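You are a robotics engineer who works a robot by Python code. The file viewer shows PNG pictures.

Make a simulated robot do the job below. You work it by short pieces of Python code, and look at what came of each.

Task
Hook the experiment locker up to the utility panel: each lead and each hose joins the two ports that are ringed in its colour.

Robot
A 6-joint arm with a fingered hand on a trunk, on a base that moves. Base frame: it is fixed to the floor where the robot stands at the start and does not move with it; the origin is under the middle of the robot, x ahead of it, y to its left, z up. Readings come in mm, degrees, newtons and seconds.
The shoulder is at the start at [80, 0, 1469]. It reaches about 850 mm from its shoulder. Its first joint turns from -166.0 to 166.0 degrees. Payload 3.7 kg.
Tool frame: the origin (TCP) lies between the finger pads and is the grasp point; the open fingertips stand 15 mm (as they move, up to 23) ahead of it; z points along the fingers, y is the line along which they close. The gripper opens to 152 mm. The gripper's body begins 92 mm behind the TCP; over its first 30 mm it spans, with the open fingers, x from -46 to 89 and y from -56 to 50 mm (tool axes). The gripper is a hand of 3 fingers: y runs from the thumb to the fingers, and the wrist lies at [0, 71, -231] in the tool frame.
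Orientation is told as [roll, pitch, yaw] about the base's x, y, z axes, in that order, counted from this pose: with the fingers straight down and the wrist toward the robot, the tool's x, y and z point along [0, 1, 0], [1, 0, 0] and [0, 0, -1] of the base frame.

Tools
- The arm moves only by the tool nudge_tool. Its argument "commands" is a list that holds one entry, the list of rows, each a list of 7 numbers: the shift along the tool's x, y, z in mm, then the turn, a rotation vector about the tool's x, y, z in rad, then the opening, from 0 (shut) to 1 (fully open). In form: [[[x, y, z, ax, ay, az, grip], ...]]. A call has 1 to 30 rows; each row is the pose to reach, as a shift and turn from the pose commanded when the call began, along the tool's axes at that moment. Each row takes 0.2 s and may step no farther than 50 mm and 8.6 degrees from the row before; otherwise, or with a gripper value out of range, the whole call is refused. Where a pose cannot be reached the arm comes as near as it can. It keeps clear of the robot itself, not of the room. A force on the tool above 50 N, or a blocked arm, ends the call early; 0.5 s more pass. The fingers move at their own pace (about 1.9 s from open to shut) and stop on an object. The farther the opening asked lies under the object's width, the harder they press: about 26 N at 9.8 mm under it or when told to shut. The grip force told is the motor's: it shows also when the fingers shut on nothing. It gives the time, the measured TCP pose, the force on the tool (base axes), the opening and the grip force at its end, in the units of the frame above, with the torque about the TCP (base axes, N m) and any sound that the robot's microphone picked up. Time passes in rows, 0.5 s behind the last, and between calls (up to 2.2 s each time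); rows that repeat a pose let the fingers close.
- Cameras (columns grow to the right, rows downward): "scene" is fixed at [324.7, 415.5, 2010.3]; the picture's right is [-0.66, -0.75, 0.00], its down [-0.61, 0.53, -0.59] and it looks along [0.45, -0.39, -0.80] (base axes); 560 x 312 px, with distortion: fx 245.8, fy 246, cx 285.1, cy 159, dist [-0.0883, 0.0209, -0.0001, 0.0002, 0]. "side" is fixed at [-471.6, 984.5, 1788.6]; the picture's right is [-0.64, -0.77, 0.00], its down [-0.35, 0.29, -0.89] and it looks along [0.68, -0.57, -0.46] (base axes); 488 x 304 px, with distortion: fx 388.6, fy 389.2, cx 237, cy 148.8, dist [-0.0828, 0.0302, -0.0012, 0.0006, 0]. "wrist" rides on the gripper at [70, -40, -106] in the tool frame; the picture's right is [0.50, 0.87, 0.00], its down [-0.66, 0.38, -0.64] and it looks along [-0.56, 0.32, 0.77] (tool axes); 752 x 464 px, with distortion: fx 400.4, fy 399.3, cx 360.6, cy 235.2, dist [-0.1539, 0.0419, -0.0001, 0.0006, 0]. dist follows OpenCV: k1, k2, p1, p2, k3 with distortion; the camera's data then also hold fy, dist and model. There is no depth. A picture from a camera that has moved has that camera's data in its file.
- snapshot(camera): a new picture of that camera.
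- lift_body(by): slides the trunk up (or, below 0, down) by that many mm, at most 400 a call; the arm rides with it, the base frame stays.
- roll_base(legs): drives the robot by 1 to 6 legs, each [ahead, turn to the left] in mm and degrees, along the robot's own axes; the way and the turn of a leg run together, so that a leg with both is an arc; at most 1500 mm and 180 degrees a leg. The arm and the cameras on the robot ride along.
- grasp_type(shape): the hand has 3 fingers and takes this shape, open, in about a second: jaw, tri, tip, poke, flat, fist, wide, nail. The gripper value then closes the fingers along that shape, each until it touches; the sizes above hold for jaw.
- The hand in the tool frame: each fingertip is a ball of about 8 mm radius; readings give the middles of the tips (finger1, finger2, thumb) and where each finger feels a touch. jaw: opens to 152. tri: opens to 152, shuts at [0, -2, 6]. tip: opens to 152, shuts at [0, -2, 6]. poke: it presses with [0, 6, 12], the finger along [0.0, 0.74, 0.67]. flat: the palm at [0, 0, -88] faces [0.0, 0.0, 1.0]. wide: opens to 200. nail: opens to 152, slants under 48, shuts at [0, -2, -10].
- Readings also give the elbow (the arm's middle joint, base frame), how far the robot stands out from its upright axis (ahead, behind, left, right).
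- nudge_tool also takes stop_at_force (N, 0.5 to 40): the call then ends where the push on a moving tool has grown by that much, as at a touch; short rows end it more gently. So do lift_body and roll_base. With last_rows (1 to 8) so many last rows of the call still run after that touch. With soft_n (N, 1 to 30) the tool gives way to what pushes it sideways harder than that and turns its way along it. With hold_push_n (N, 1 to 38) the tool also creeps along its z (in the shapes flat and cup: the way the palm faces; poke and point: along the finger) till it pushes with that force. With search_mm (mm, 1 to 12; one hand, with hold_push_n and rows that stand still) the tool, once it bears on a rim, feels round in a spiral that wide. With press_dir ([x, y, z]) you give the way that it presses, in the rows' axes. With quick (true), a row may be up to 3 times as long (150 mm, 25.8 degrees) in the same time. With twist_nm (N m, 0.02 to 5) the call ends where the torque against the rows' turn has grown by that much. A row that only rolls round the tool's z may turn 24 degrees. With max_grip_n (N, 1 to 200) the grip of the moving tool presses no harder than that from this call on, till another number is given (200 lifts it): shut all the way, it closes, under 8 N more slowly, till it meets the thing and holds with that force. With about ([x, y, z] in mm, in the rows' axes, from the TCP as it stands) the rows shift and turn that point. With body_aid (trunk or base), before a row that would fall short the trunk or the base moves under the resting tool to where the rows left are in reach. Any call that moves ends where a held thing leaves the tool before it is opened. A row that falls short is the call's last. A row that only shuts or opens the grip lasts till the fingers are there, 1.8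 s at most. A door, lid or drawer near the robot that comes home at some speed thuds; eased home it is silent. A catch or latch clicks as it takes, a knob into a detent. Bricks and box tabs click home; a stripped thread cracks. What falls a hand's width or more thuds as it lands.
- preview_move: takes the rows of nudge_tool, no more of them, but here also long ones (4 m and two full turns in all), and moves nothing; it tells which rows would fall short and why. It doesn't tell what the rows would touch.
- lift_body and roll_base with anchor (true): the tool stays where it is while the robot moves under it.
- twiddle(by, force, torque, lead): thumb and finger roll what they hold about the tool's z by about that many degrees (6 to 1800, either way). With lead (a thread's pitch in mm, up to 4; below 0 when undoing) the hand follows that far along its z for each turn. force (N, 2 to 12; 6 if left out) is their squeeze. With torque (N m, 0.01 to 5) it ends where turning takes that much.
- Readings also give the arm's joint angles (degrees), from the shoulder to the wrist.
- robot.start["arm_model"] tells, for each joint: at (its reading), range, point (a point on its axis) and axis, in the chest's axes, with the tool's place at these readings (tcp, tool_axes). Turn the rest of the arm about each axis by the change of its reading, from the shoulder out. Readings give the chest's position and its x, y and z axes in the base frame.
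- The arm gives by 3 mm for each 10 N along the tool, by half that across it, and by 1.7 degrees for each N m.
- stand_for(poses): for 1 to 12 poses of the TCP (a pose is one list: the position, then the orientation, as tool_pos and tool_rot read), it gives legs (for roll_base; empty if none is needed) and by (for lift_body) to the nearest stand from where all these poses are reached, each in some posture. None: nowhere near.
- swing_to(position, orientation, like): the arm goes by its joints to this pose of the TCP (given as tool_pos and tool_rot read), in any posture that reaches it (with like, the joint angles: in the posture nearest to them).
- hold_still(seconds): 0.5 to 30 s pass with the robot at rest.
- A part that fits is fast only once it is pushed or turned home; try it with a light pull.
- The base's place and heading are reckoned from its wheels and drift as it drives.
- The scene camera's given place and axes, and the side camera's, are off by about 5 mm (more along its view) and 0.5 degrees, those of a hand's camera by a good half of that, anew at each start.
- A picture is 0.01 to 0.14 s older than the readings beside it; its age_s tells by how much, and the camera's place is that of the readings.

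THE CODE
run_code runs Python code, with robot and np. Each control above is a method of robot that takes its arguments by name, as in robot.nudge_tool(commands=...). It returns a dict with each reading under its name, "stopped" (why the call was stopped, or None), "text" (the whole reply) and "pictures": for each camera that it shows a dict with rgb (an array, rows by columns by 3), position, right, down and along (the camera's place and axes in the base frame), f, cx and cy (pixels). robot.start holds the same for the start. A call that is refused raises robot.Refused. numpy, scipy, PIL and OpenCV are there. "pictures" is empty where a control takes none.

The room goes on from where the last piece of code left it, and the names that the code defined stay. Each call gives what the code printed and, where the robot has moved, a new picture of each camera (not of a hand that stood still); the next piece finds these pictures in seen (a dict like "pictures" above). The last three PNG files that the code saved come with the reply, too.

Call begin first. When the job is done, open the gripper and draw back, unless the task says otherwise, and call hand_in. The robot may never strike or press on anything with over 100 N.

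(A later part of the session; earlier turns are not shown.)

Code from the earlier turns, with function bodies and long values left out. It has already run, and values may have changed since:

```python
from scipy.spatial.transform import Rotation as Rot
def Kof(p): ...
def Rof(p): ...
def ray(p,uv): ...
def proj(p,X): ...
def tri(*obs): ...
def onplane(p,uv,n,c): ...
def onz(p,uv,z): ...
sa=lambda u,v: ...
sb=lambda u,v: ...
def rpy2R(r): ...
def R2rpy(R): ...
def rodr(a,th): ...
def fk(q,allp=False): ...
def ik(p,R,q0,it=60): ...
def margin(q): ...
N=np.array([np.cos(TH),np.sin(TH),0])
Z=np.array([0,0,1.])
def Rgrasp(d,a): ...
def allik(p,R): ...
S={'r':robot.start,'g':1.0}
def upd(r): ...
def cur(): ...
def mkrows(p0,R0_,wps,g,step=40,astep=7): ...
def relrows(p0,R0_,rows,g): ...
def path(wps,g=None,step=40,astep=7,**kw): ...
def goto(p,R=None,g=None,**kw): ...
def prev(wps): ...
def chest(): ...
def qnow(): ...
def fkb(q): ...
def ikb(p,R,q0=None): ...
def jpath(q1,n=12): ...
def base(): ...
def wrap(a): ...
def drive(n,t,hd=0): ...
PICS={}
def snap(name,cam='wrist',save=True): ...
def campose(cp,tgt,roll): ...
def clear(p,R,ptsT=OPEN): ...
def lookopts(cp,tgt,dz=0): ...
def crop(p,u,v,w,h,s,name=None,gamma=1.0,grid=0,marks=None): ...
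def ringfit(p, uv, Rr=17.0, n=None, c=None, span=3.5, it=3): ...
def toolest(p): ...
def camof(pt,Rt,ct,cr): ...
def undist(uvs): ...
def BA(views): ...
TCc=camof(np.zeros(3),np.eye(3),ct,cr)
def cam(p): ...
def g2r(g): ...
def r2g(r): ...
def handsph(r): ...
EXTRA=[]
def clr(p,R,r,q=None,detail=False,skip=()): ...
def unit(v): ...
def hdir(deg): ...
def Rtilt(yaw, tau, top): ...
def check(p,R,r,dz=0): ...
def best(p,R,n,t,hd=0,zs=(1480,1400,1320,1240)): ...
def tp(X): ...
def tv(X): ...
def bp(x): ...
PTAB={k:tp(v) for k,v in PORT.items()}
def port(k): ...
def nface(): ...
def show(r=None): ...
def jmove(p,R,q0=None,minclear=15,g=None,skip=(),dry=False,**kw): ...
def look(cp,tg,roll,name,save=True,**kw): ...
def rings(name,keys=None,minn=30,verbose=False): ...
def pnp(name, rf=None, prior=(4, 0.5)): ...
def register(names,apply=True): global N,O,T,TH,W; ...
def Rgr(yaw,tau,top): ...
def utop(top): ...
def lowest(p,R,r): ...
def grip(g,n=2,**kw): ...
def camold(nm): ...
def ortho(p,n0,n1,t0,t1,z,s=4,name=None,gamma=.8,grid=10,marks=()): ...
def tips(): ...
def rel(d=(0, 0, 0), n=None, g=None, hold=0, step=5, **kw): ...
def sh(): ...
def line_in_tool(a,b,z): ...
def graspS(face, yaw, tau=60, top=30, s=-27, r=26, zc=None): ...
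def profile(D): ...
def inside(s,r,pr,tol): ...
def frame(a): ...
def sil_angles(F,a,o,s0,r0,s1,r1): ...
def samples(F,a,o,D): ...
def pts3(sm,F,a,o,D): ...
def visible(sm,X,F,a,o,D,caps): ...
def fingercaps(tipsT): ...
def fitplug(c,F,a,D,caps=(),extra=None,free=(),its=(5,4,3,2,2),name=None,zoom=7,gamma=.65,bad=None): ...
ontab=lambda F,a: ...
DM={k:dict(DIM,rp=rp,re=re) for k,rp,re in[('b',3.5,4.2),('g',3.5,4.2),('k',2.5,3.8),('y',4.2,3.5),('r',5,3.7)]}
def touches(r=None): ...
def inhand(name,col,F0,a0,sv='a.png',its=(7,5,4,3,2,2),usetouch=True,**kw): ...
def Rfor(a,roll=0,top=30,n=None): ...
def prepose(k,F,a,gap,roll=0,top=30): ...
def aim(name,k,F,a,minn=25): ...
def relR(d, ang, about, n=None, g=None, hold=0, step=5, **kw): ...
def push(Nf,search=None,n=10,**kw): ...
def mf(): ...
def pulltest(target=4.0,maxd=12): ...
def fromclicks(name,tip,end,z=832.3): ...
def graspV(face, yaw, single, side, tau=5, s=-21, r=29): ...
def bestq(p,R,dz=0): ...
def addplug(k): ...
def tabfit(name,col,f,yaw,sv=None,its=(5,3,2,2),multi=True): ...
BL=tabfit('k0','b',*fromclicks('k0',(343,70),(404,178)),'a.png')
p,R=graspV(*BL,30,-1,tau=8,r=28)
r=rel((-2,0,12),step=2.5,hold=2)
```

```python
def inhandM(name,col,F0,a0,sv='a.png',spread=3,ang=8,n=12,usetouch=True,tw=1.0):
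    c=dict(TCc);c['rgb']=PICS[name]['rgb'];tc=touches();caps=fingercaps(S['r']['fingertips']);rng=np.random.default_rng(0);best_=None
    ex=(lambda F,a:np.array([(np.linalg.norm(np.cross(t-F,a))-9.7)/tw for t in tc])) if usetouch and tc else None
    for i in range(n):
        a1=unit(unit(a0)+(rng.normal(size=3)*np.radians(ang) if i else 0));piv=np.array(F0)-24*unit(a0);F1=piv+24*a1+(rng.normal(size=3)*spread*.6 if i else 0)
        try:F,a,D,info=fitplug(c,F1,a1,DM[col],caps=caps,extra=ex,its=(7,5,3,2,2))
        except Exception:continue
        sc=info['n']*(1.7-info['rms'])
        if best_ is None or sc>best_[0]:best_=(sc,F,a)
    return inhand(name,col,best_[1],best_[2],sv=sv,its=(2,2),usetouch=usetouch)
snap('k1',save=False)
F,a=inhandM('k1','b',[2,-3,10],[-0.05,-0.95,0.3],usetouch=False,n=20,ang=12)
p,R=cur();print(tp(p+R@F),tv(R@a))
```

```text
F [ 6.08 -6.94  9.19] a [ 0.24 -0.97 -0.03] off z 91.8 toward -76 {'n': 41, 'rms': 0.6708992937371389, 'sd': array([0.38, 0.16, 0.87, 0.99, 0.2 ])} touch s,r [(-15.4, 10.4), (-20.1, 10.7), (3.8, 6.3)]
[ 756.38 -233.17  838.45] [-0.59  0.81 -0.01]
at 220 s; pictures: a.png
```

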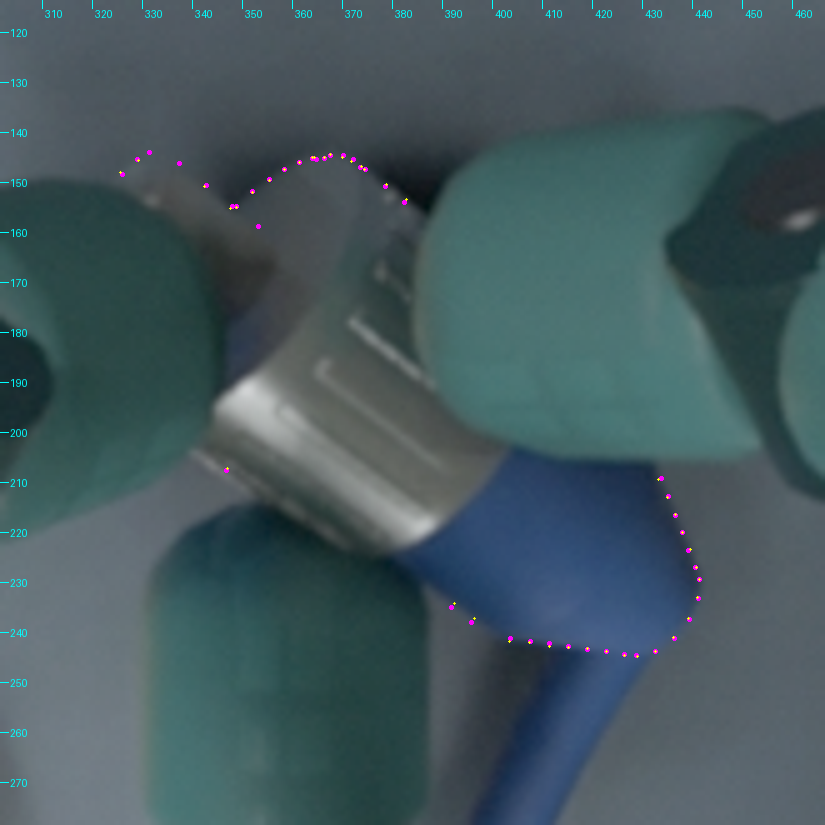

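```python
def carry(F,a,face,yaw,h=60,back=15):
    p0,Rc=cur();d=tv(Rc@a);y0=np.degrees(np.arctan2(d[1],d[0]))
    R1=Rot.from_euler('z',wrap(yaw-y0),degrees=True).as_matrix()@Rc;p1=bp([face[0],face[1],832.5])-R1@F
    q,e=ikb(p1,R1);q2,e2=ikb(p1+h*Z,R1);print(q,e,q2,e2,clr(p1,R1,30,q,True))
    assert e<1 and e2<1
    r=path([(p0+h*.5*Z-back*N,Rc),((p0+p1)/2+h*Z,Rc@Rot.from_rotvec(Rot.from_matrix(Rc.T@R1).as_rotvec()/2).as_matrix()),(p1+h*.6*Z,R1),(p1+8*Z,R1)],step=10,astep=4);sh()
    return p1,R1,r
p1,R1,r=carry(F,a,(650,-255),58,h=60)
```

```text
[-39.04   8.63   0.    92.85  15.33 -68.06 142.68] 5.872824109019826e-05 [-39.04  10.4    0.   103.71  14.4  -80.27 146.04] 0.0007255690923610102 {'table': (3.3, 17)}
t 225.9 tcp [ 642.42 -257.36  848.2 ] F [-0.26  0.91 -0.9 ] Tq [-0.01 -0.01  0.02] w 28.1 gf 26.2 q [-39.   9.  93.  15. -68. 143.] stop None
   | touch: [[11.2, 9.5, 6.9], [-8.9, 9.7, 11.0], [1.6, -10.5, 6.2]]
   tips [[17.6, 9.8, 2.9], [-13.1, 7.4, 3.4], [-0.3, -14.1, 2.4]] z [848.09 843.75 844.85]
at 226 s; pictures: scene, wrist, side
```

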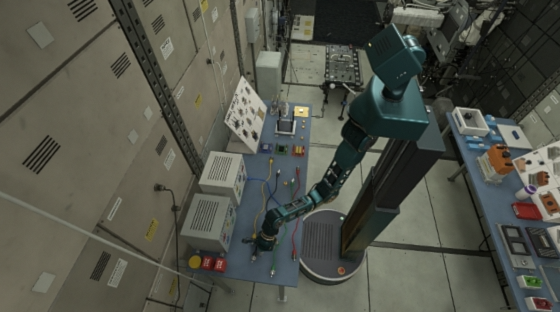

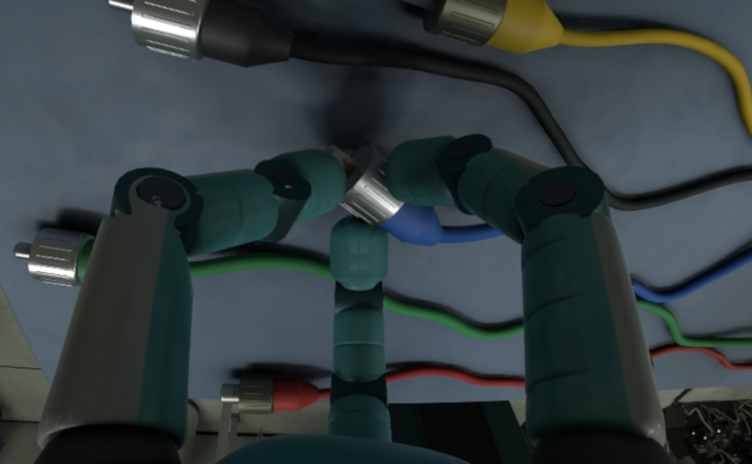

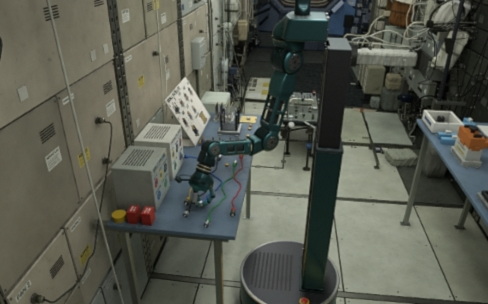

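```python
rel((0,0,-8),step=2,hold=1);sh()
grip(r2g(30),3);sh()
rel((0,0,30),step=8);rel((0,0,50),step=25)
snap('k2');ortho('k2',540,760,-400,-160,832,4,'a.png')
```

```text
t 227.4 tcp [ 642.29 -256.31  841.7 ] F [ 0.29  1.08 -0.2 ] Tq [-0.01 -0.   -0.01] w 27.3 gf 25.4 q [-39.   9.  92.  15. -67. 143.] stop None
   | touch: [[11.2, 9.8, 7.1], [-8.9, 9.9, 11.1], [2.0, -10.8, 6.2]]
   tips [[17.6, 9.8, 2.9], [-13.1, 7.4, 3.4], [0.5, -14.9, 2.8]] z [841.59 837.25 838.  ]
t 228.9 tcp [ 642.22 -256.38  842.  ] F [-0.62 -0.25  0.2 ] Tq [-0.01 -0.01 -0.03] w 43.4 gf 0.1 q [-39.   9.  92.  15. -67. 143.] stop None
   | mean force: [-0.12, 0.15, 0.02]
   tips [[25.1, 14.9, 6.1], [-25.4, 15.1, 6.1], [-0.2, -29.4, 6.3]] z [839.95 833.91 833.79]
at 231 s; pictures: scene, wrist, side, k2.png, a.png
```

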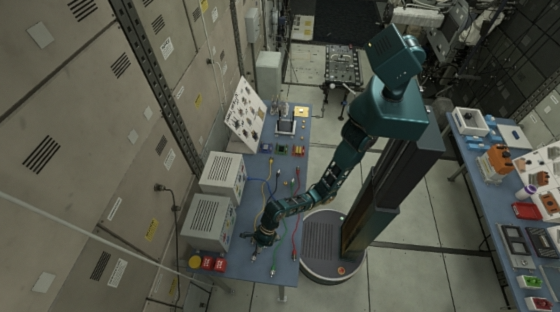

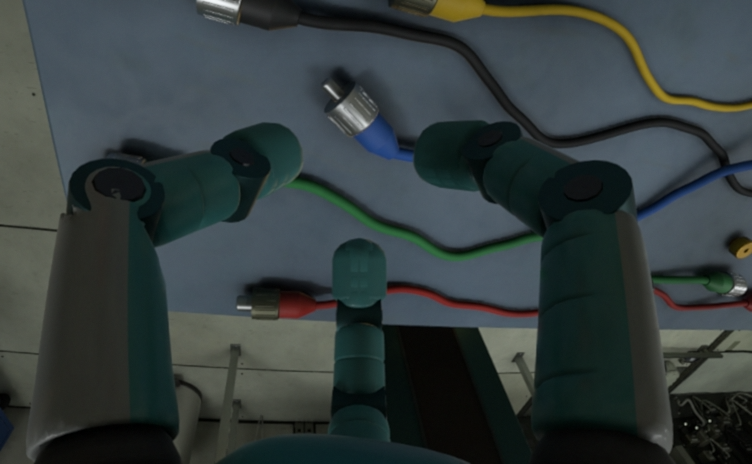

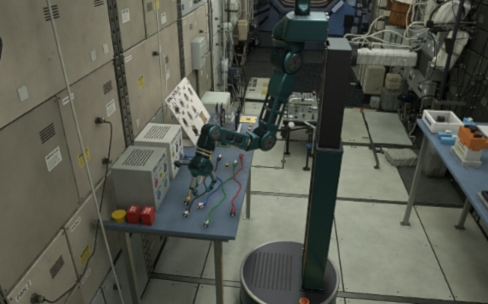

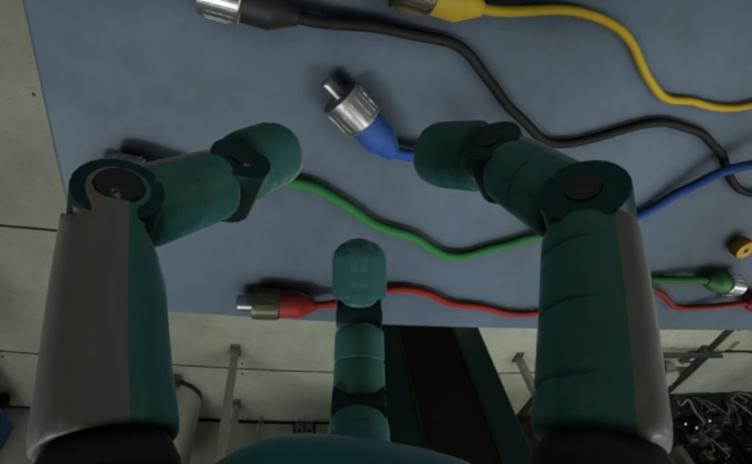

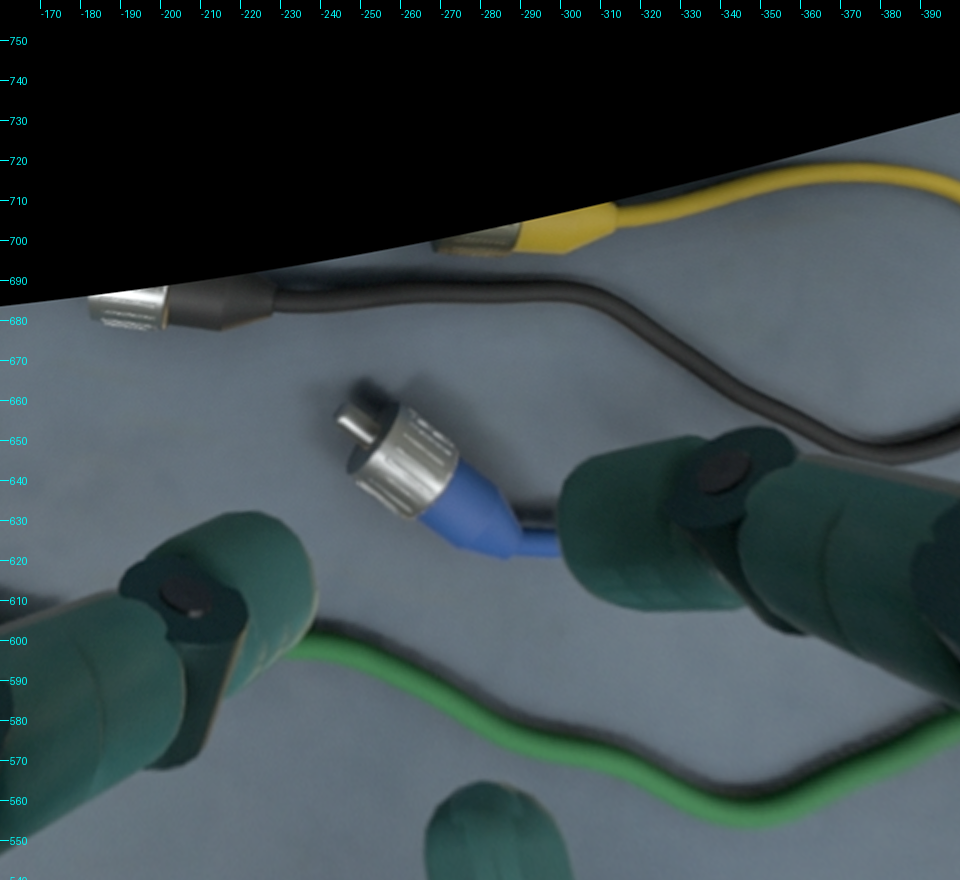

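```python
BL=tabfit('k2','b',(651,-253),52)
p,R=graspS(*BL,r=27);print(clr(p,R,27,ikb(p,R,np.array([-15,-8,0,92,48,-85,0.]))[0],True),bestq(p,R))
grip(r2g(27))
qs=np.array([-15,-8,0,92,48,-85,0.])
print(jmove(p+70*Z,R,qs,dry=True))
jmove(p+70*Z,R,qs,minclear=30);show()
goto(p+16*Z,R,step=15);sh()
snap('k3',save=False);BL=tabfit('k3','b',*BL,'a.png')
```

```text
b [ 651.21 -252.7   832.1 ] 52.9 pitch -1.7 81 0.88
{'table': (-0.4, 15)} (30, [-15, -6, 92, 49, -85, -2])
(np.float64(41.5), array([-14.89,  -6.56,   0.  , 107.68,  48.72, -94.85,   9.75]))
t 237.7 tcp [ 636.16 -274.43  916.6 ] F [-0.08  0.21 -0.3 ] Tq [-0.03 -0.03  0.  ] w 38.3 gf 0.1 q [-15.  -7. 107.  48. -94.   9.] stop None
t 238.9 tcp [ 636.47 -273.63  862.1 ] F [-0.51  0.18  0.6 ] Tq [-0.01 -0.01  0.03] w 38.3 gf 0.0 q [-15.  -6.  94.  49. -87.   0.] stop None
   tips [[23.0, 12.8, 5.7], [-22.5, 14.2, 5.5], [-0.4, -26.9, 6.5]] z [881.93 848.52 847.02]
b [ 649.25 -254.96  832.35] 51.7 pitch -2.1 78 0.76
at 239 s; pictures: scene, wrist, side, a.png
```

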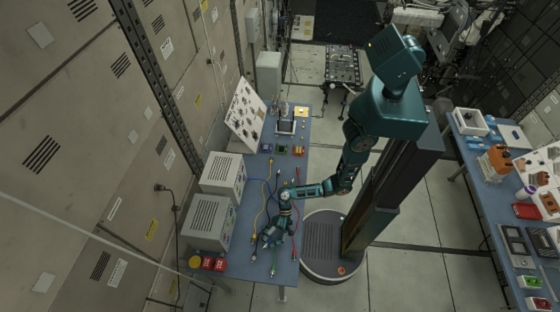

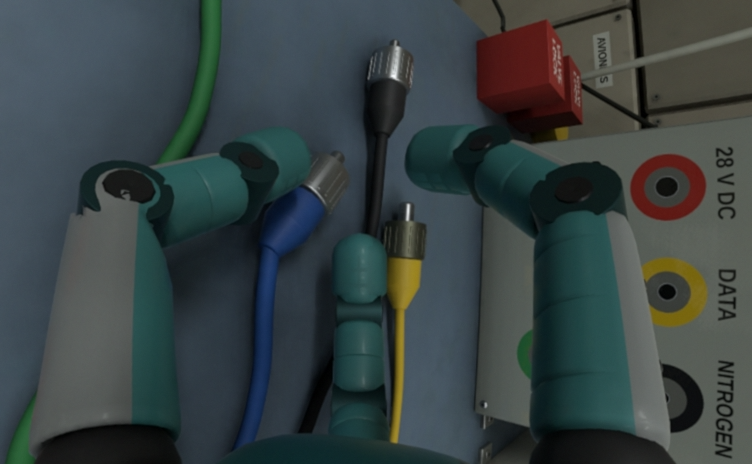

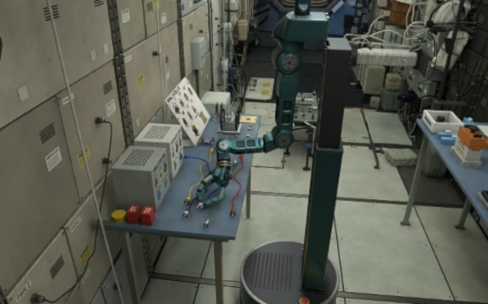

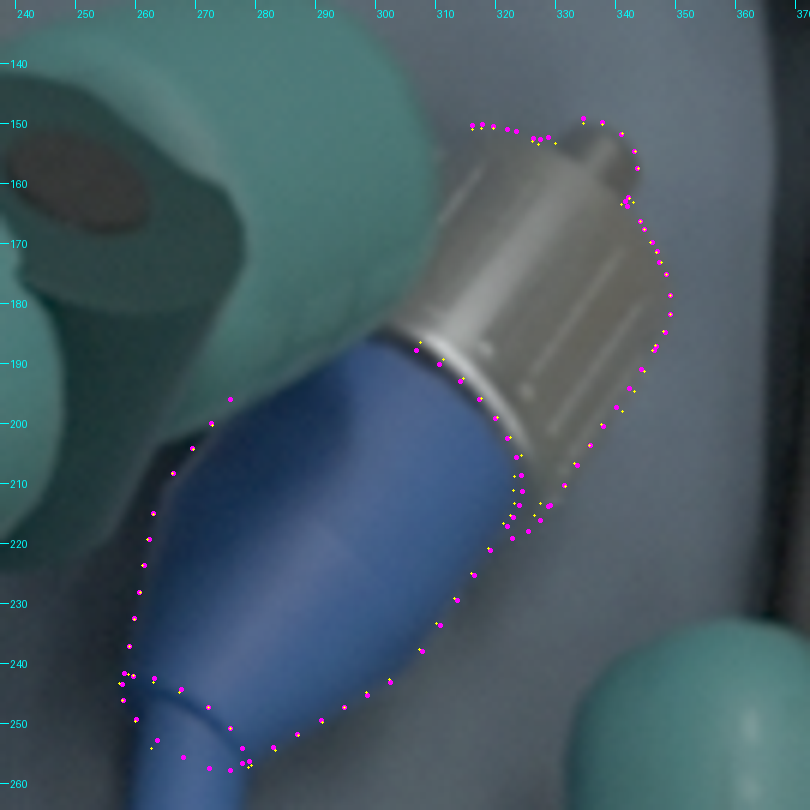

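```python
def takeS(pl,tau=60,top=30,s=-27):
    p,R=graspS(*pl,tau=tau,top=top,s=s,r=27)
    r=goto(p+5*Z,R,step=4,stop_at_force=7)
    if r['stopped']: sh();return False
    dz=tp(p)[2]-2.5-tp(r['tool_pos'])[2]
    r=rel((0,0,dz),step=1.5,hold=2,stop_at_force=8);sh()
    if r['stopped'] and tips()[:,2].min()>832.5: return False
    f=mf()[2];rel((0,0,-1.5 if f<3 else -0.5),g=r2g(23),hold=2);sh()
    f=mf()[2];rel((0,0,-1.0 if f<3 else 0),g=r2g(20),hold=2)
    rel((0,0,0),g=r2g(17),hold=2);sh()
    rel((0,0,0),g=r2g(14),hold=2)
    r=rel((0,0,15),step=2.5,hold=2)
    if not r['stopped']: r=rel((0,0,25),step=6,hold=2)
    sh();return not r['stopped']
def a_nom(top=30,t=21): return np.sin(np.radians(t))*utop(top)+np.array([0,0,np.cos(np.radians(t))])
ok=takeS(BL)
if ok:
    snap('k4',save=False);a0=a_nom();F,a=inhandM('k4','b',-8.5*utop(30)+[0,0,4.8]+25*a0,a0,n=6,ang=5)
```

```text
t 242.0 tcp [ 632.78 -274.76  842.9 ] F [-1.06 -0.13  1.8 ] Tq [0.03 0.04 0.  ] w 36.6 gf 0.1 q [-15.  -6.  91.  49. -83.  -2.] stop None
   | mean force: [0.07, 0.14, 1.62]
   | touch: [-, [-31.5, 12.4, 10.5], [-5.0, -28.7, 16.2]]
   tips [[23.0, 12.8, 5.7], [-22.5, 14.2, 5.5], [0.2, -26.6, 6.0]] z [862.89 829.38 828.57]
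t 243.1 tcp [ 631.66 -273.76  842.2 ] F [-0.53 -0.6   0.5 ] Tq [0.02 0.04 0.01] w 29.7 gf 2.7 q [-15.  -6.  90.  49. -82.  -2.] stop None
   | mean force: [-0.39, -0.01, 0.56]
   | touch: [-, [-12.7, 4.6, 4.8], [-4.0, -14.7, 4.4]]
   tips [[16.1, 8.8, 4.4], [-19.0, 10.0, 5.6], [-0.2, -21.3, 4.7]] z [855.92 829.44 830.51]
t 245.3 tcp [ 632.08 -274.94  842.4 ] F [ 0.24 -0.48  0.7 ] Tq [ 0.05 -0.05  0.03] w 23.8 gf 12.9 q [-15.  -6.  90.  49. -82.  -3.] stop None
   | mean force: [-0.51, -0.2, 1.25]
   | touch: [[3.6, 4.7, 9.2], [-13.3, 5.0, 4.4], [-3.1, -14.5, 4.3]]
   tips [[8.5, 4.8, 1.2], [-15.7, 8.1, 5.2], [-0.6, -18.7, 5.4]] z [850.27 831.5  831.18]
t 250.4 tcp [ 631.74 -275.17  879.9 ] F [ 0.78 -0.03 -0.9 ] Tq [0.01 0.   0.04] w 23.4 gf 18.4 q [-15.  -8. 100.  49. -88.   4.] stop None
   | mean force: [-0.05, -0.04, -0.14]
   | touch: [[0.3, 2.6, 3.9], [-12.6, 4.8, 4.9], [-2.7, -13.4, 5.8]]
   tips [[5.0, 4.0, 1.1], [-15.7, 8.1, 5.2], [0.3, -18.3, 4.7]] z [884.85 869.   869.89]
F [ 1.31  1.44 29.28] a [0.3  0.23 0.93] off z 22.1 toward 37 {'n': 44, 'rms': 0.7248394008629909, 'sd': array([0.19, 0.14, 0.44, 0.34, 0.2 ])} touch s,r [(-23.6, 9.6), (-26.0, 11.1), (-26.3, 9.7)]
at 250 s; pictures: scene, wrist, side, a.png
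```

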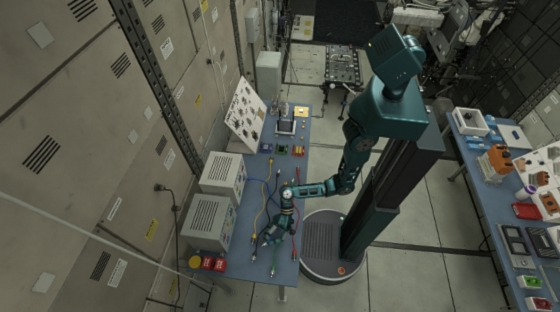

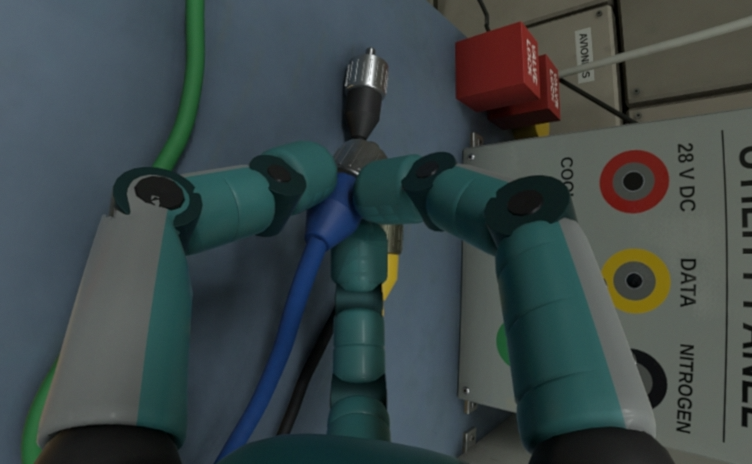

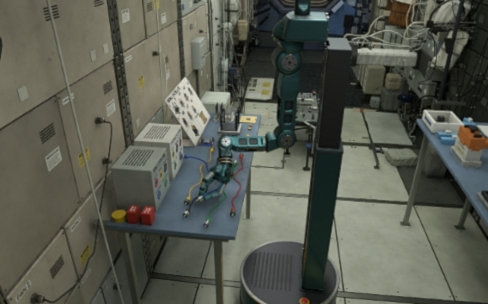

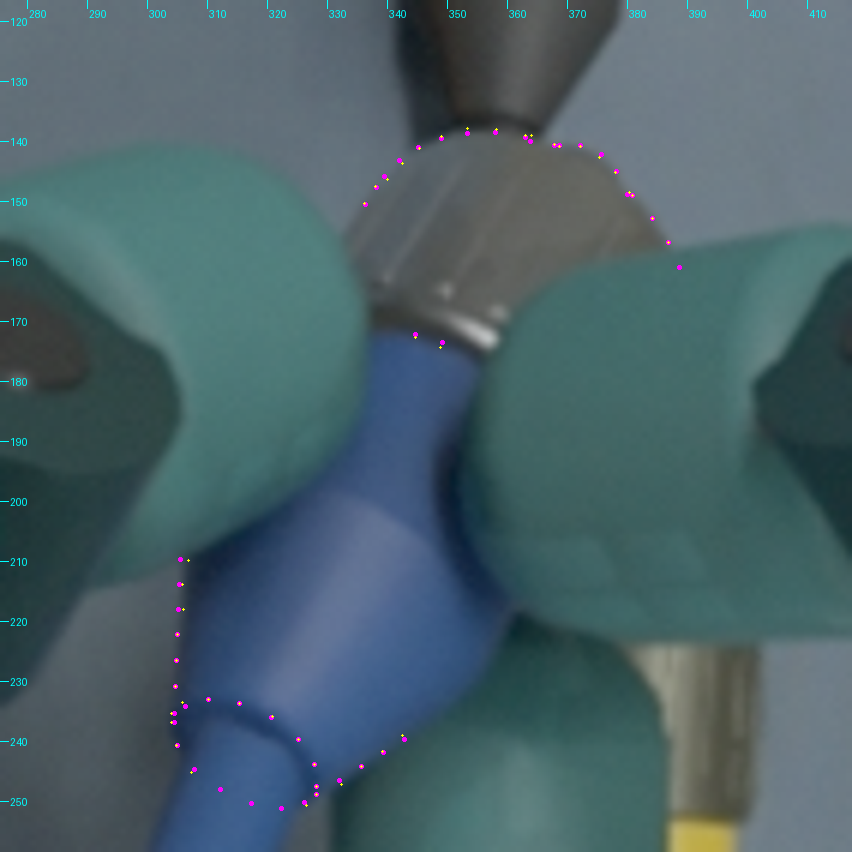

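```python
def approach(k,col,F,a,via=(),roll=0,top=30,gap=36):
    p,R=prepose(k,F,a,gap,roll,top);pe,_=prepose(k,F,a,0,roll,top);q,e=ikb(pe,R);print('at port',q,round(e,2),clr(pe,R,20,q,True))
    r=path(list(via)+[(p+8*Z-10*N,R),(p,R)],step=12,astep=5);sh()
    if r['stopped']:return None
    snap('i0',save=False);F,a=inhand('i0',col,F,a,its=(5,3,2,2),sv=None);e,et,ang=aim('i0',k,F,a)
    relR(e-[16,0,0],ang,F,hold=1)
    snap('i1',save=False);F,a=inhand('i1',col,F,a,its=(3,2,2));e,et,ang=aim('i1',k,F,a)
    return F,a,et
p0,Rc=cur();p,R=prepose('Ub',F,a,60)
Rm=Rc@Rot.from_rotvec(Rot.from_matrix(Rc.T@R).as_rotvec()/2).as_matrix()
F,a,et=approach('Ub','b',F,a,via=[((p0+p)/2+35*Z,Rm)])
```

```text
at port [-35.68   6.16   0.    79.68  18.14 -32.66  60.47] 0.01 {'table': (35.4, 15), 'util': (6.4, 8)}
t 253.7 tcp [ 755.47 -256.32  884.1 ] F [-0.35 -0.09 -0.4 ] Tq [-0.04 -0.   -0.02] w 22.4 gf 18.3 q [-40.   1.  85.  12. -32.  68.] stop None
   | touch: [[1.5, 0.9, 5.0], [-13.8, 5.0, 4.5], [-3.6, -14.4, 5.0]]
   tips [[5.2, 2.9, 0.4], [-14.7, 9.6, 4.5], [0.3, -18.3, 4.7]] z [889.48 874.74 874.43]
F [ 0.56  0.9  29.53] a [0.28 0.23 0.93] off z 21.4 toward 40 {'n': 41, 'rms': 0.9444708735662297, 'sd': array([0.22, 0.15, 0.48, 0.38, 0.23])} touch s,r [(-22.6, 9.7), (-26.4, 12.4), (-27.6, 9.6)]
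rings ['Ub', 'Uk', 'Ur', 'Uy'] corr [ 0.97 -1.39  0.25  0.    0.06 -0.01] 
 face->port [34.4   1.44 -1.04]  tip->port [24.4   1.61 -0.92]  turn needed [ 0.   -0.69  1.25]
F [ 0.62  0.6  29.37] a [0.29 0.23 0.93] off z 21.5 toward 39 {'n': 42, 'rms': 0.8827401083814961, 'sd': array([0.2 , 0.13, 0.46, 0.39, 0.21])} touch s,r [(-22.7, 9.9), (-25.4, 12.1), (-26.3, 10.0)]
rings ['Ub', 'Ug', 'Ur', 'Uy'] corr [ 0.32 -1.73  1.04  0.13  0.06  0.01] 
 face->port [15.1  -0.19 -0.9 ]  tip->port [ 5.1  -0.32 -0.89]  turn needed [ 0.   -0.06 -0.5 ]
at 255 s; pictures: scene, wrist, side, a.png
```

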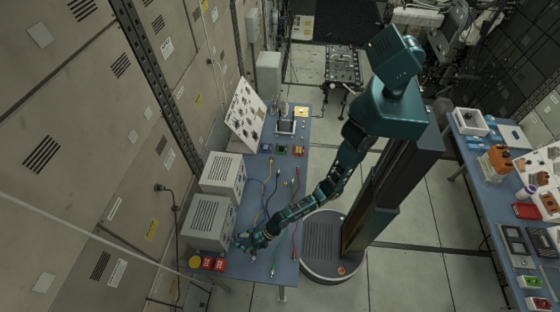

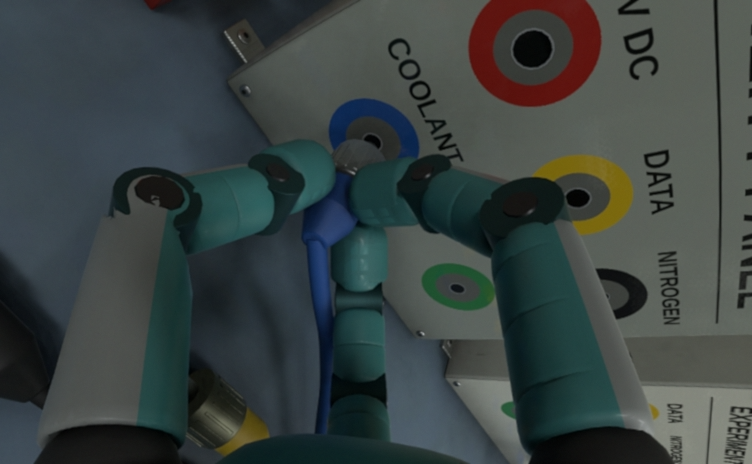

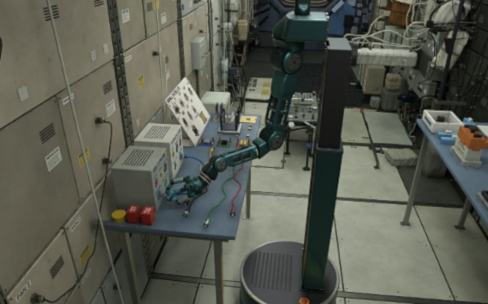

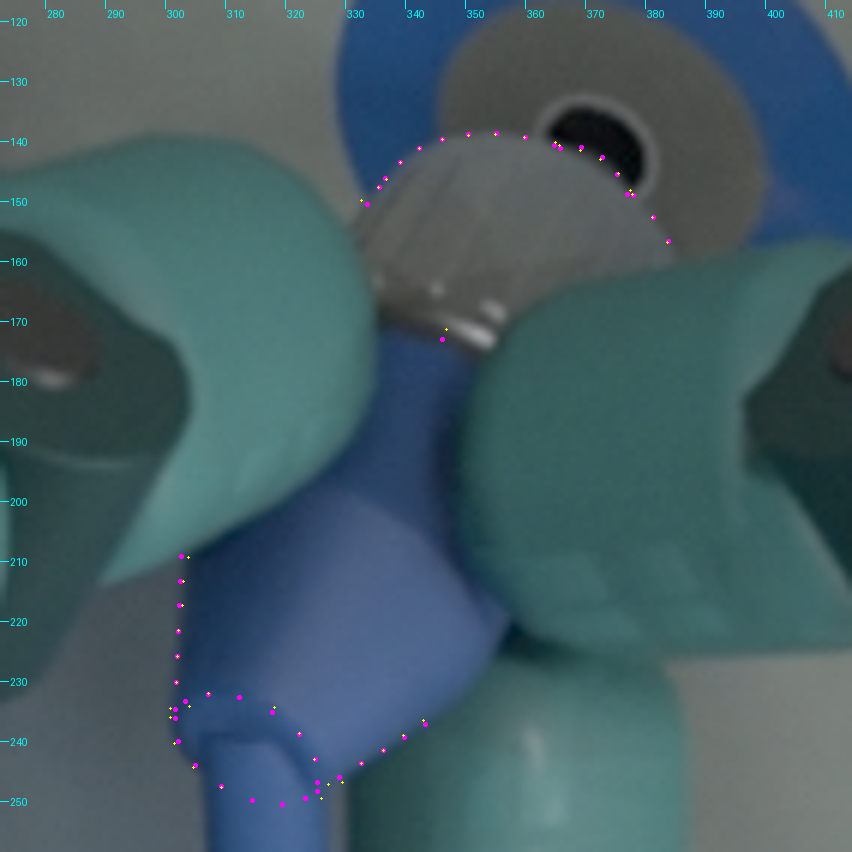

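```python
def enter(k,col,F,a,et):
    rel((et[0]-2,et[1]*.9,et[2]*.9),step=1.5,hold=1)
    snap('i2',save=False);e,et,ang=aim('i2',k,F,a)
    if np.hypot(et[1],et[2])>0.6:
        rel((0.5,et[1]*.8,et[2]*.8),hold=1);snap('i2',save=False);e,et,ang=aim('i2',k,F,a)
    push(8,n=10,soft_n=2);sh()
    snap('i3',save=False);F,a=inhand('i3',col,F,a,its=(4,3,2,2));e,et,ang=aim('i3',k,F,a)
    return F,a,e
F,a,e=enter('Ub','b',F,a,et)
```

```text
rings ['Ug', 'Ur', 'Uy'] corr [ 1.32 -1.65  0.7   0.06  0.05 -0.12] 
 face->port [13.2  -0.52  0.97]  tip->port [ 3.2  -0.65  1.  ]  turn needed [ 0.   -0.15 -0.47]
rings ['Ug', 'Ur', 'Uy'] corr [ 1.43 -0.51  0.54  0.06  0.11 -0.11] 
 face->port [11.89  0.42  0.26]  tip->port [1.89 0.29 0.28]  turn needed [ 0.   -0.14 -0.51]
t 258.6 tcp [ 784.14 -254.99  884.1 ] F [-8.02  0.33  1.3 ] Tq [0.03 0.04 0.06] w 22.2 gf 25.7 q [-36.   5.  80.  20. -32.  58.] stop None
   | mean force: [-4.44, -2.84, 1.39]
   | touch: [[0.4, 1.3, 6.9], [-12.8, 4.6, 5.0], [-3.7, -14.3, 4.8]]
   tips [[5.2, 2.9, 0.4], [-14.7, 9.6, 4.5], [0.3, -18.3, 4.7]] z [889.5  874.81 874.39]
F [ 0.59  0.17 29.01] a [0.31 0.22 0.93] off z 22.0 toward 36 {'n': 39, 'rms': 0.9175953479921866, 'sd': array([0.21, 0.14, 0.51, 0.5 , 0.25])} touch s,r [(-20.3, 8.8), (-25.4, 11.5), (-26.9, 9.5)]
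rings ['Ug', 'Ur', 'Uy'] corr [ 0.22 -2.05  0.02  0.11  0.09 -0.05] 
 face->port [ 6.76 -0.23 -0.99]  tip->port [-3.23 -0.56 -1.09]  turn needed [-0.    0.57 -1.66]
at 259 s; pictures: scene, wrist, side, a.png
```

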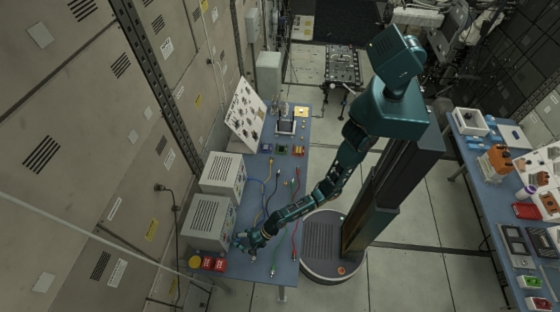

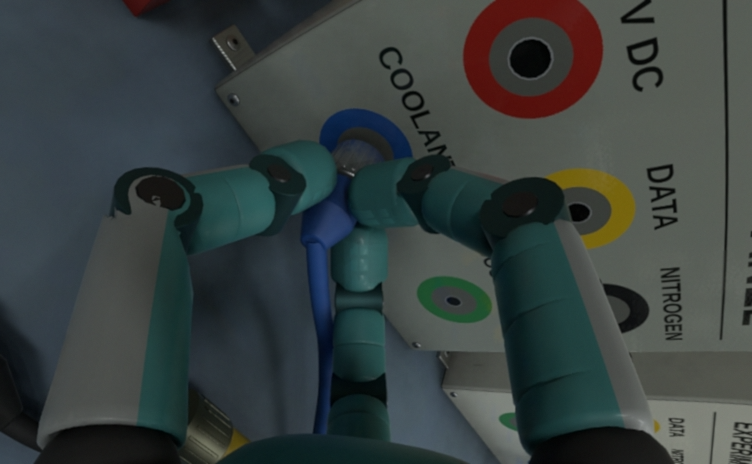

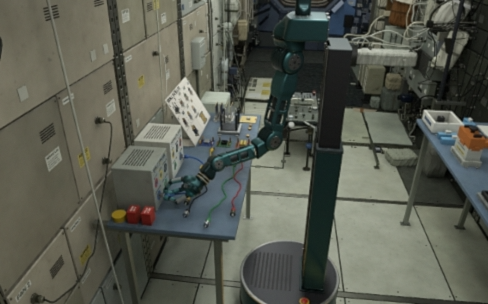

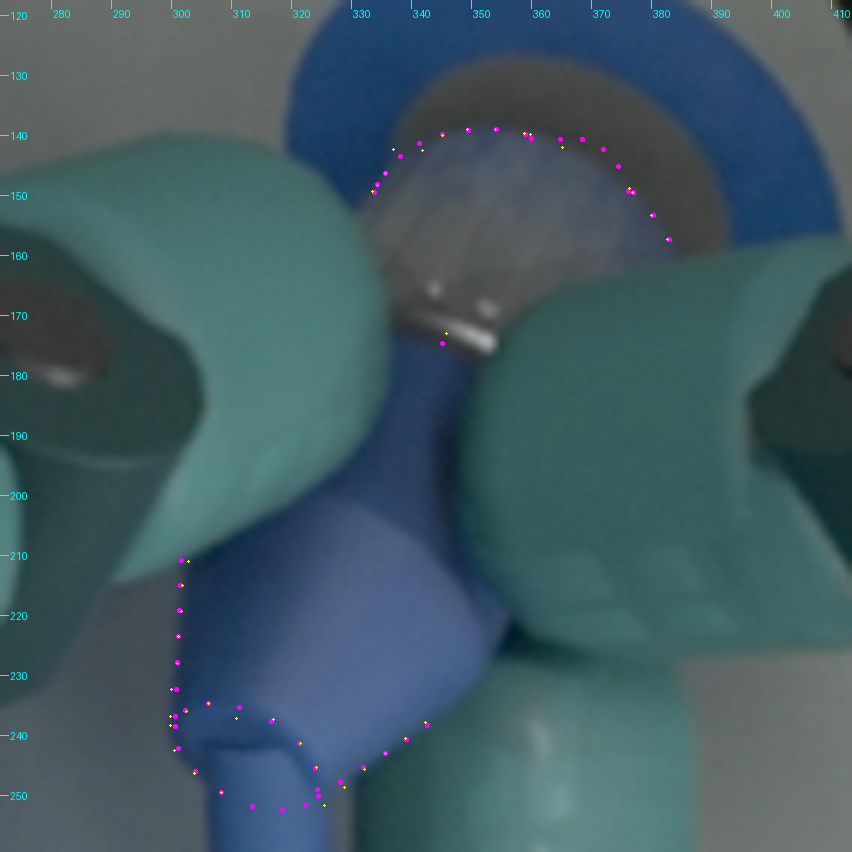

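```python
def heard(): return [l for l in S['r']['text'].split('\n') if l.startswith('heard')]
def home(Nf=16,n=14):
    push(Nf,n=n,soft_n=2);sh();h=heard()
    snap('i4',save=False);crop(PICS['i4'],350,190,130,150,6,'a.png',0.6,10);return h
h=home()
if h: print(pulltest());snap('i5',save=False);crop(PICS['i5'],350,190,130,150,6,'b.png',0.6,10)
```

```text
t 261.7 tcp [ 787.17 -255.96  885.9 ] F [-15.62  -0.52   2.8 ] Tq [0.01 0.11 0.02] w 22.1 gf 26.0 q [-35.   6.  80.  21. -33.  57.] stop None
   | mean force: [-10.38, -9.45, 2.62]
   | touch: [[-0.5, 0.0, 6.4], [-12.7, 4.9, 4.7], [-3.0, -13.0, 4.7]]
   tips [[4.2, 2.1, -1.1], [-14.9, 9.2, 4.3], [0.3, -18.3, 4.7]] z [890.66 876.31 876.2 ]
at 262 s; pictures: scene, wrist, side, a.png
```

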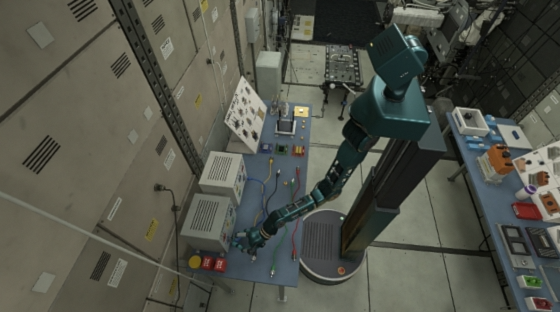

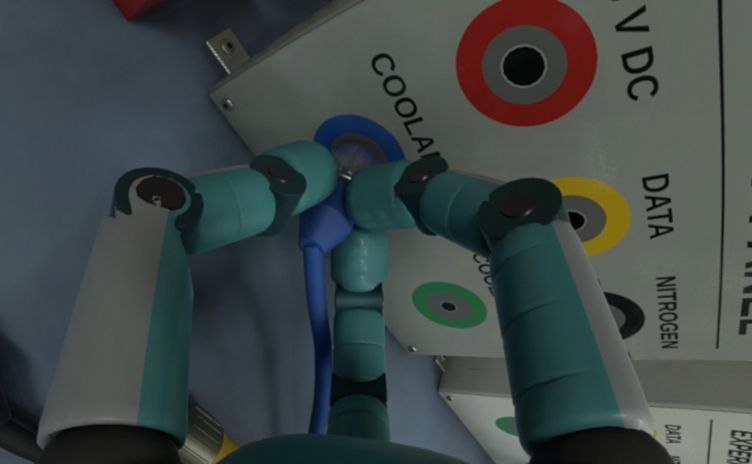

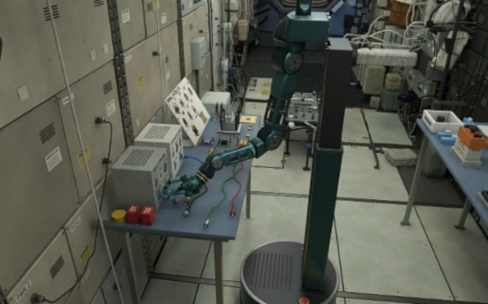

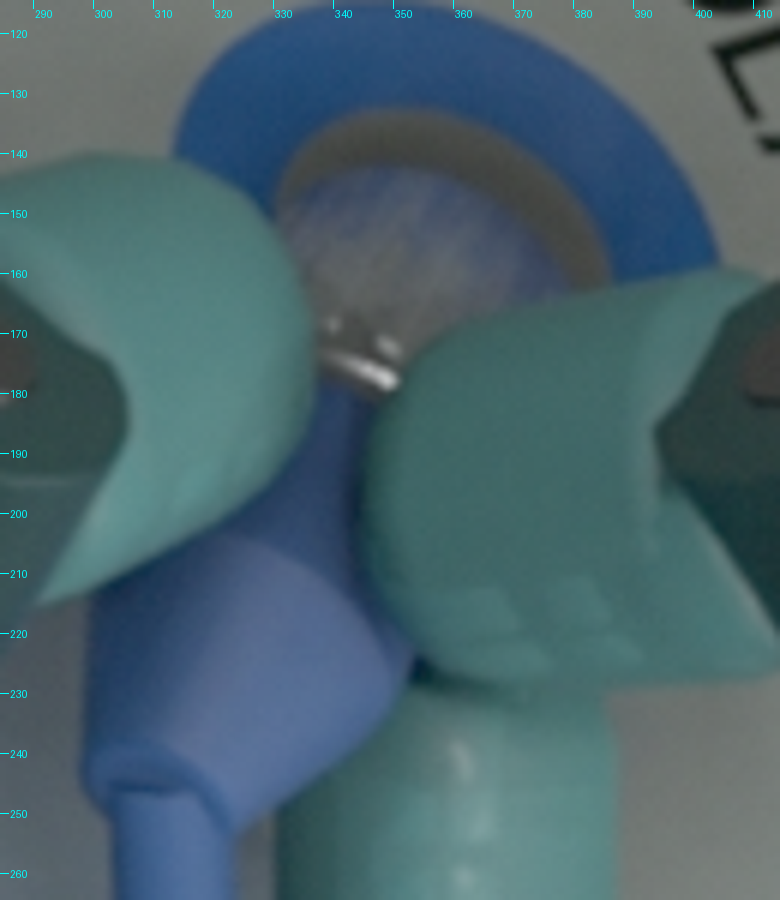

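```python
h=home(21,14)
if h: print(pulltest(maxd=18));snap('i5',save=False);crop(PICS['i5'],350,190,130,150,6,'b.png',0.6,10)
else: F,a=inhand('i4','b',F,a,its=(4,3,2,2),sv='b.png');aim('i4','Ub',F,a)
```

```text
t 263.0 tcp [ 801.7  -254.86  894.9 ] F [ 0.69  0.32 -0.7 ] Tq [ 0.01  0.01 -0.02] w 4.9 gf 5.8 q [-34.   7.  80.  21. -34.  57.] stop stopped in row 4: the held thing left the tool; the commanded pose is now the measured one
   | mean force: [-6.62, -6.39, 5.41]
   | stopped in row 4: the held thing left the tool; the commanded pose is now the measured one
   tips [[-9.1, -5.0, -8.7], [-6.5, 4.6, 3.3], [0.4, -8.7, 5.1]] z [888.34 890.45 889.5 ]
F [-4.47  6.05 39.95] a [0.46 0.4  0.79] off z 37.4 toward 41 {'n': 18, 'rms': 0.8994886093955698, 'sd': array([1.07, 0.86, 2.46, 0.88, 0.92])} touch s,r []
rings ['Lg', 'Ug', 'Ur'] corr [ 1.39 -1.07  0.57  0.08  0.15 -0.06] 
 face->port [-22.1    5.14  -7.34]  tip->port [-31.72   5.7  -10.02]  turn needed [-0.07 15.35  3.5 ]
at 263 s; pictures: scene, wrist, side, a.png, b.png
```

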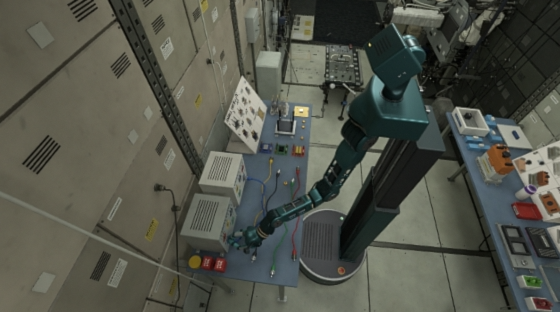

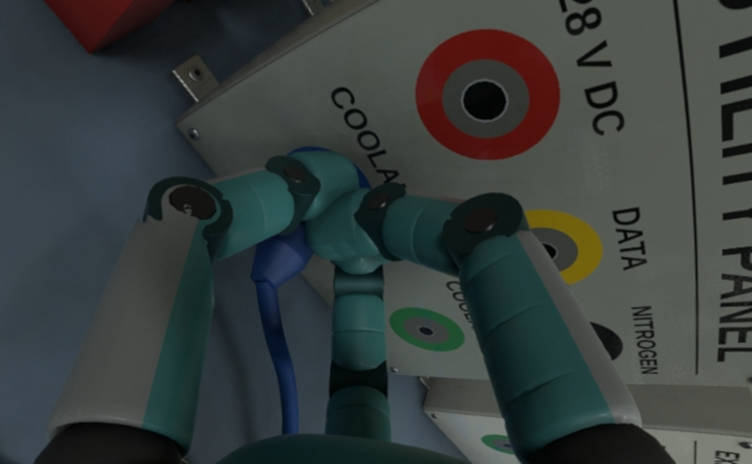

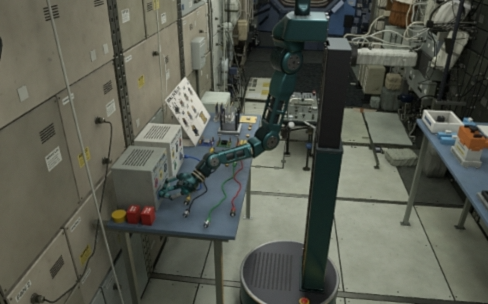

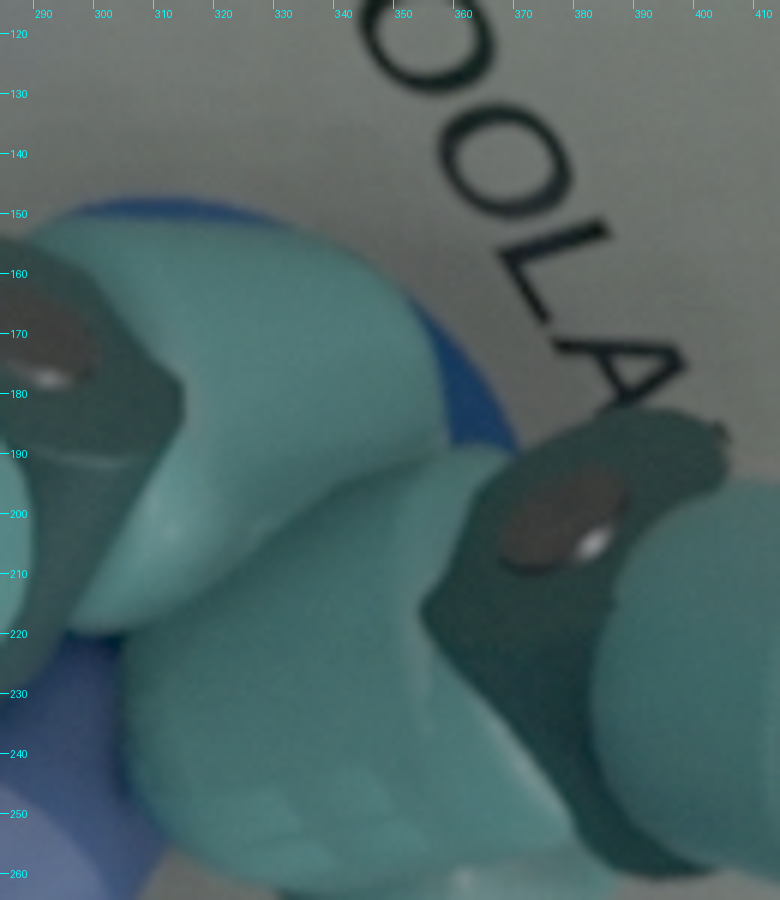

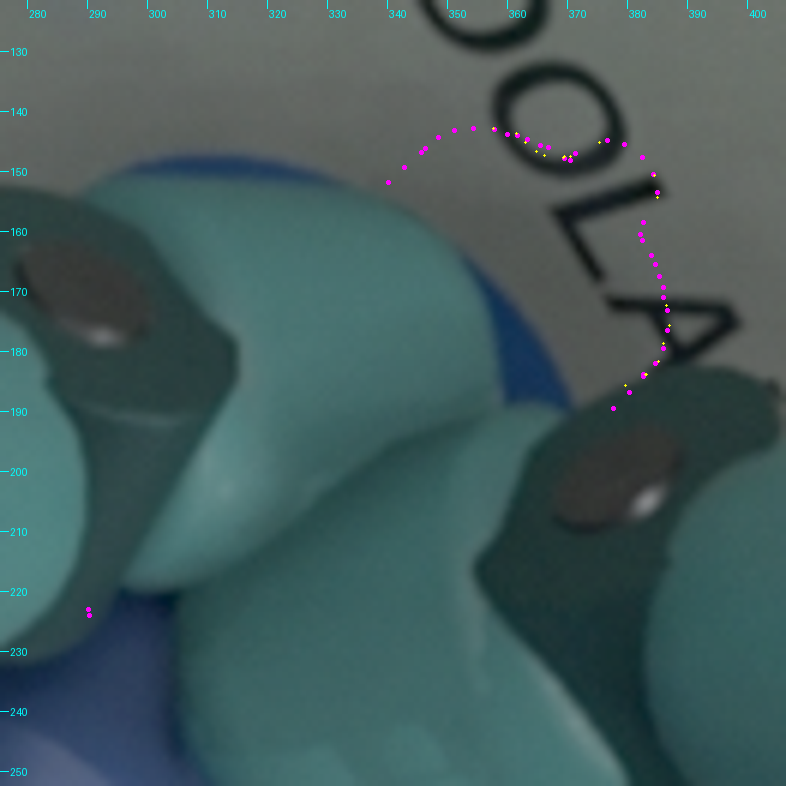

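```python
rel((-4,0,10),step=3,stop_at_force=4);sh()
rel((-14,0,6),step=4,stop_at_force=4);grip(r2g(32),3);sh()
snap('m0',save=False);crop(PICS['m0'],320,210,200,200,5,'a.png',0.6,10)
```

```text
t 264.8 tcp [ 796.88 -254.84  905.4 ] F [-0.2  -0.22 -0.2 ] Tq [-0.02  0.03 -0.02] w 10.8 gf 0.1 q [-35.   6.  83.  19. -36.  59.] stop None
   tips [[11.9, 6.9, 6.7], [-12.7, 7.0, 7.5], [-0.3, -13.4, 6.0]] z [915.85 895.47 896.99]
t 267.8 tcp [ 782.77 -254.43  910.9 ] F [-0.04 -0.5   0.3 ] Tq [ 0.01  0.01 -0.01] w 46.9 gf 0.2 q [-36.   4.  87.  17. -37.  62.] stop None
   | mean force: [-0.02, 0.18, 0.14]
   tips [[27.5, 16.3, 6.8], [-27.8, 15.6, 7.5], [0.2, -31.7, 5.5]] z [938.3  892.42 894.9 ]
at 268 s; pictures: scene, wrist, side, a.png
```

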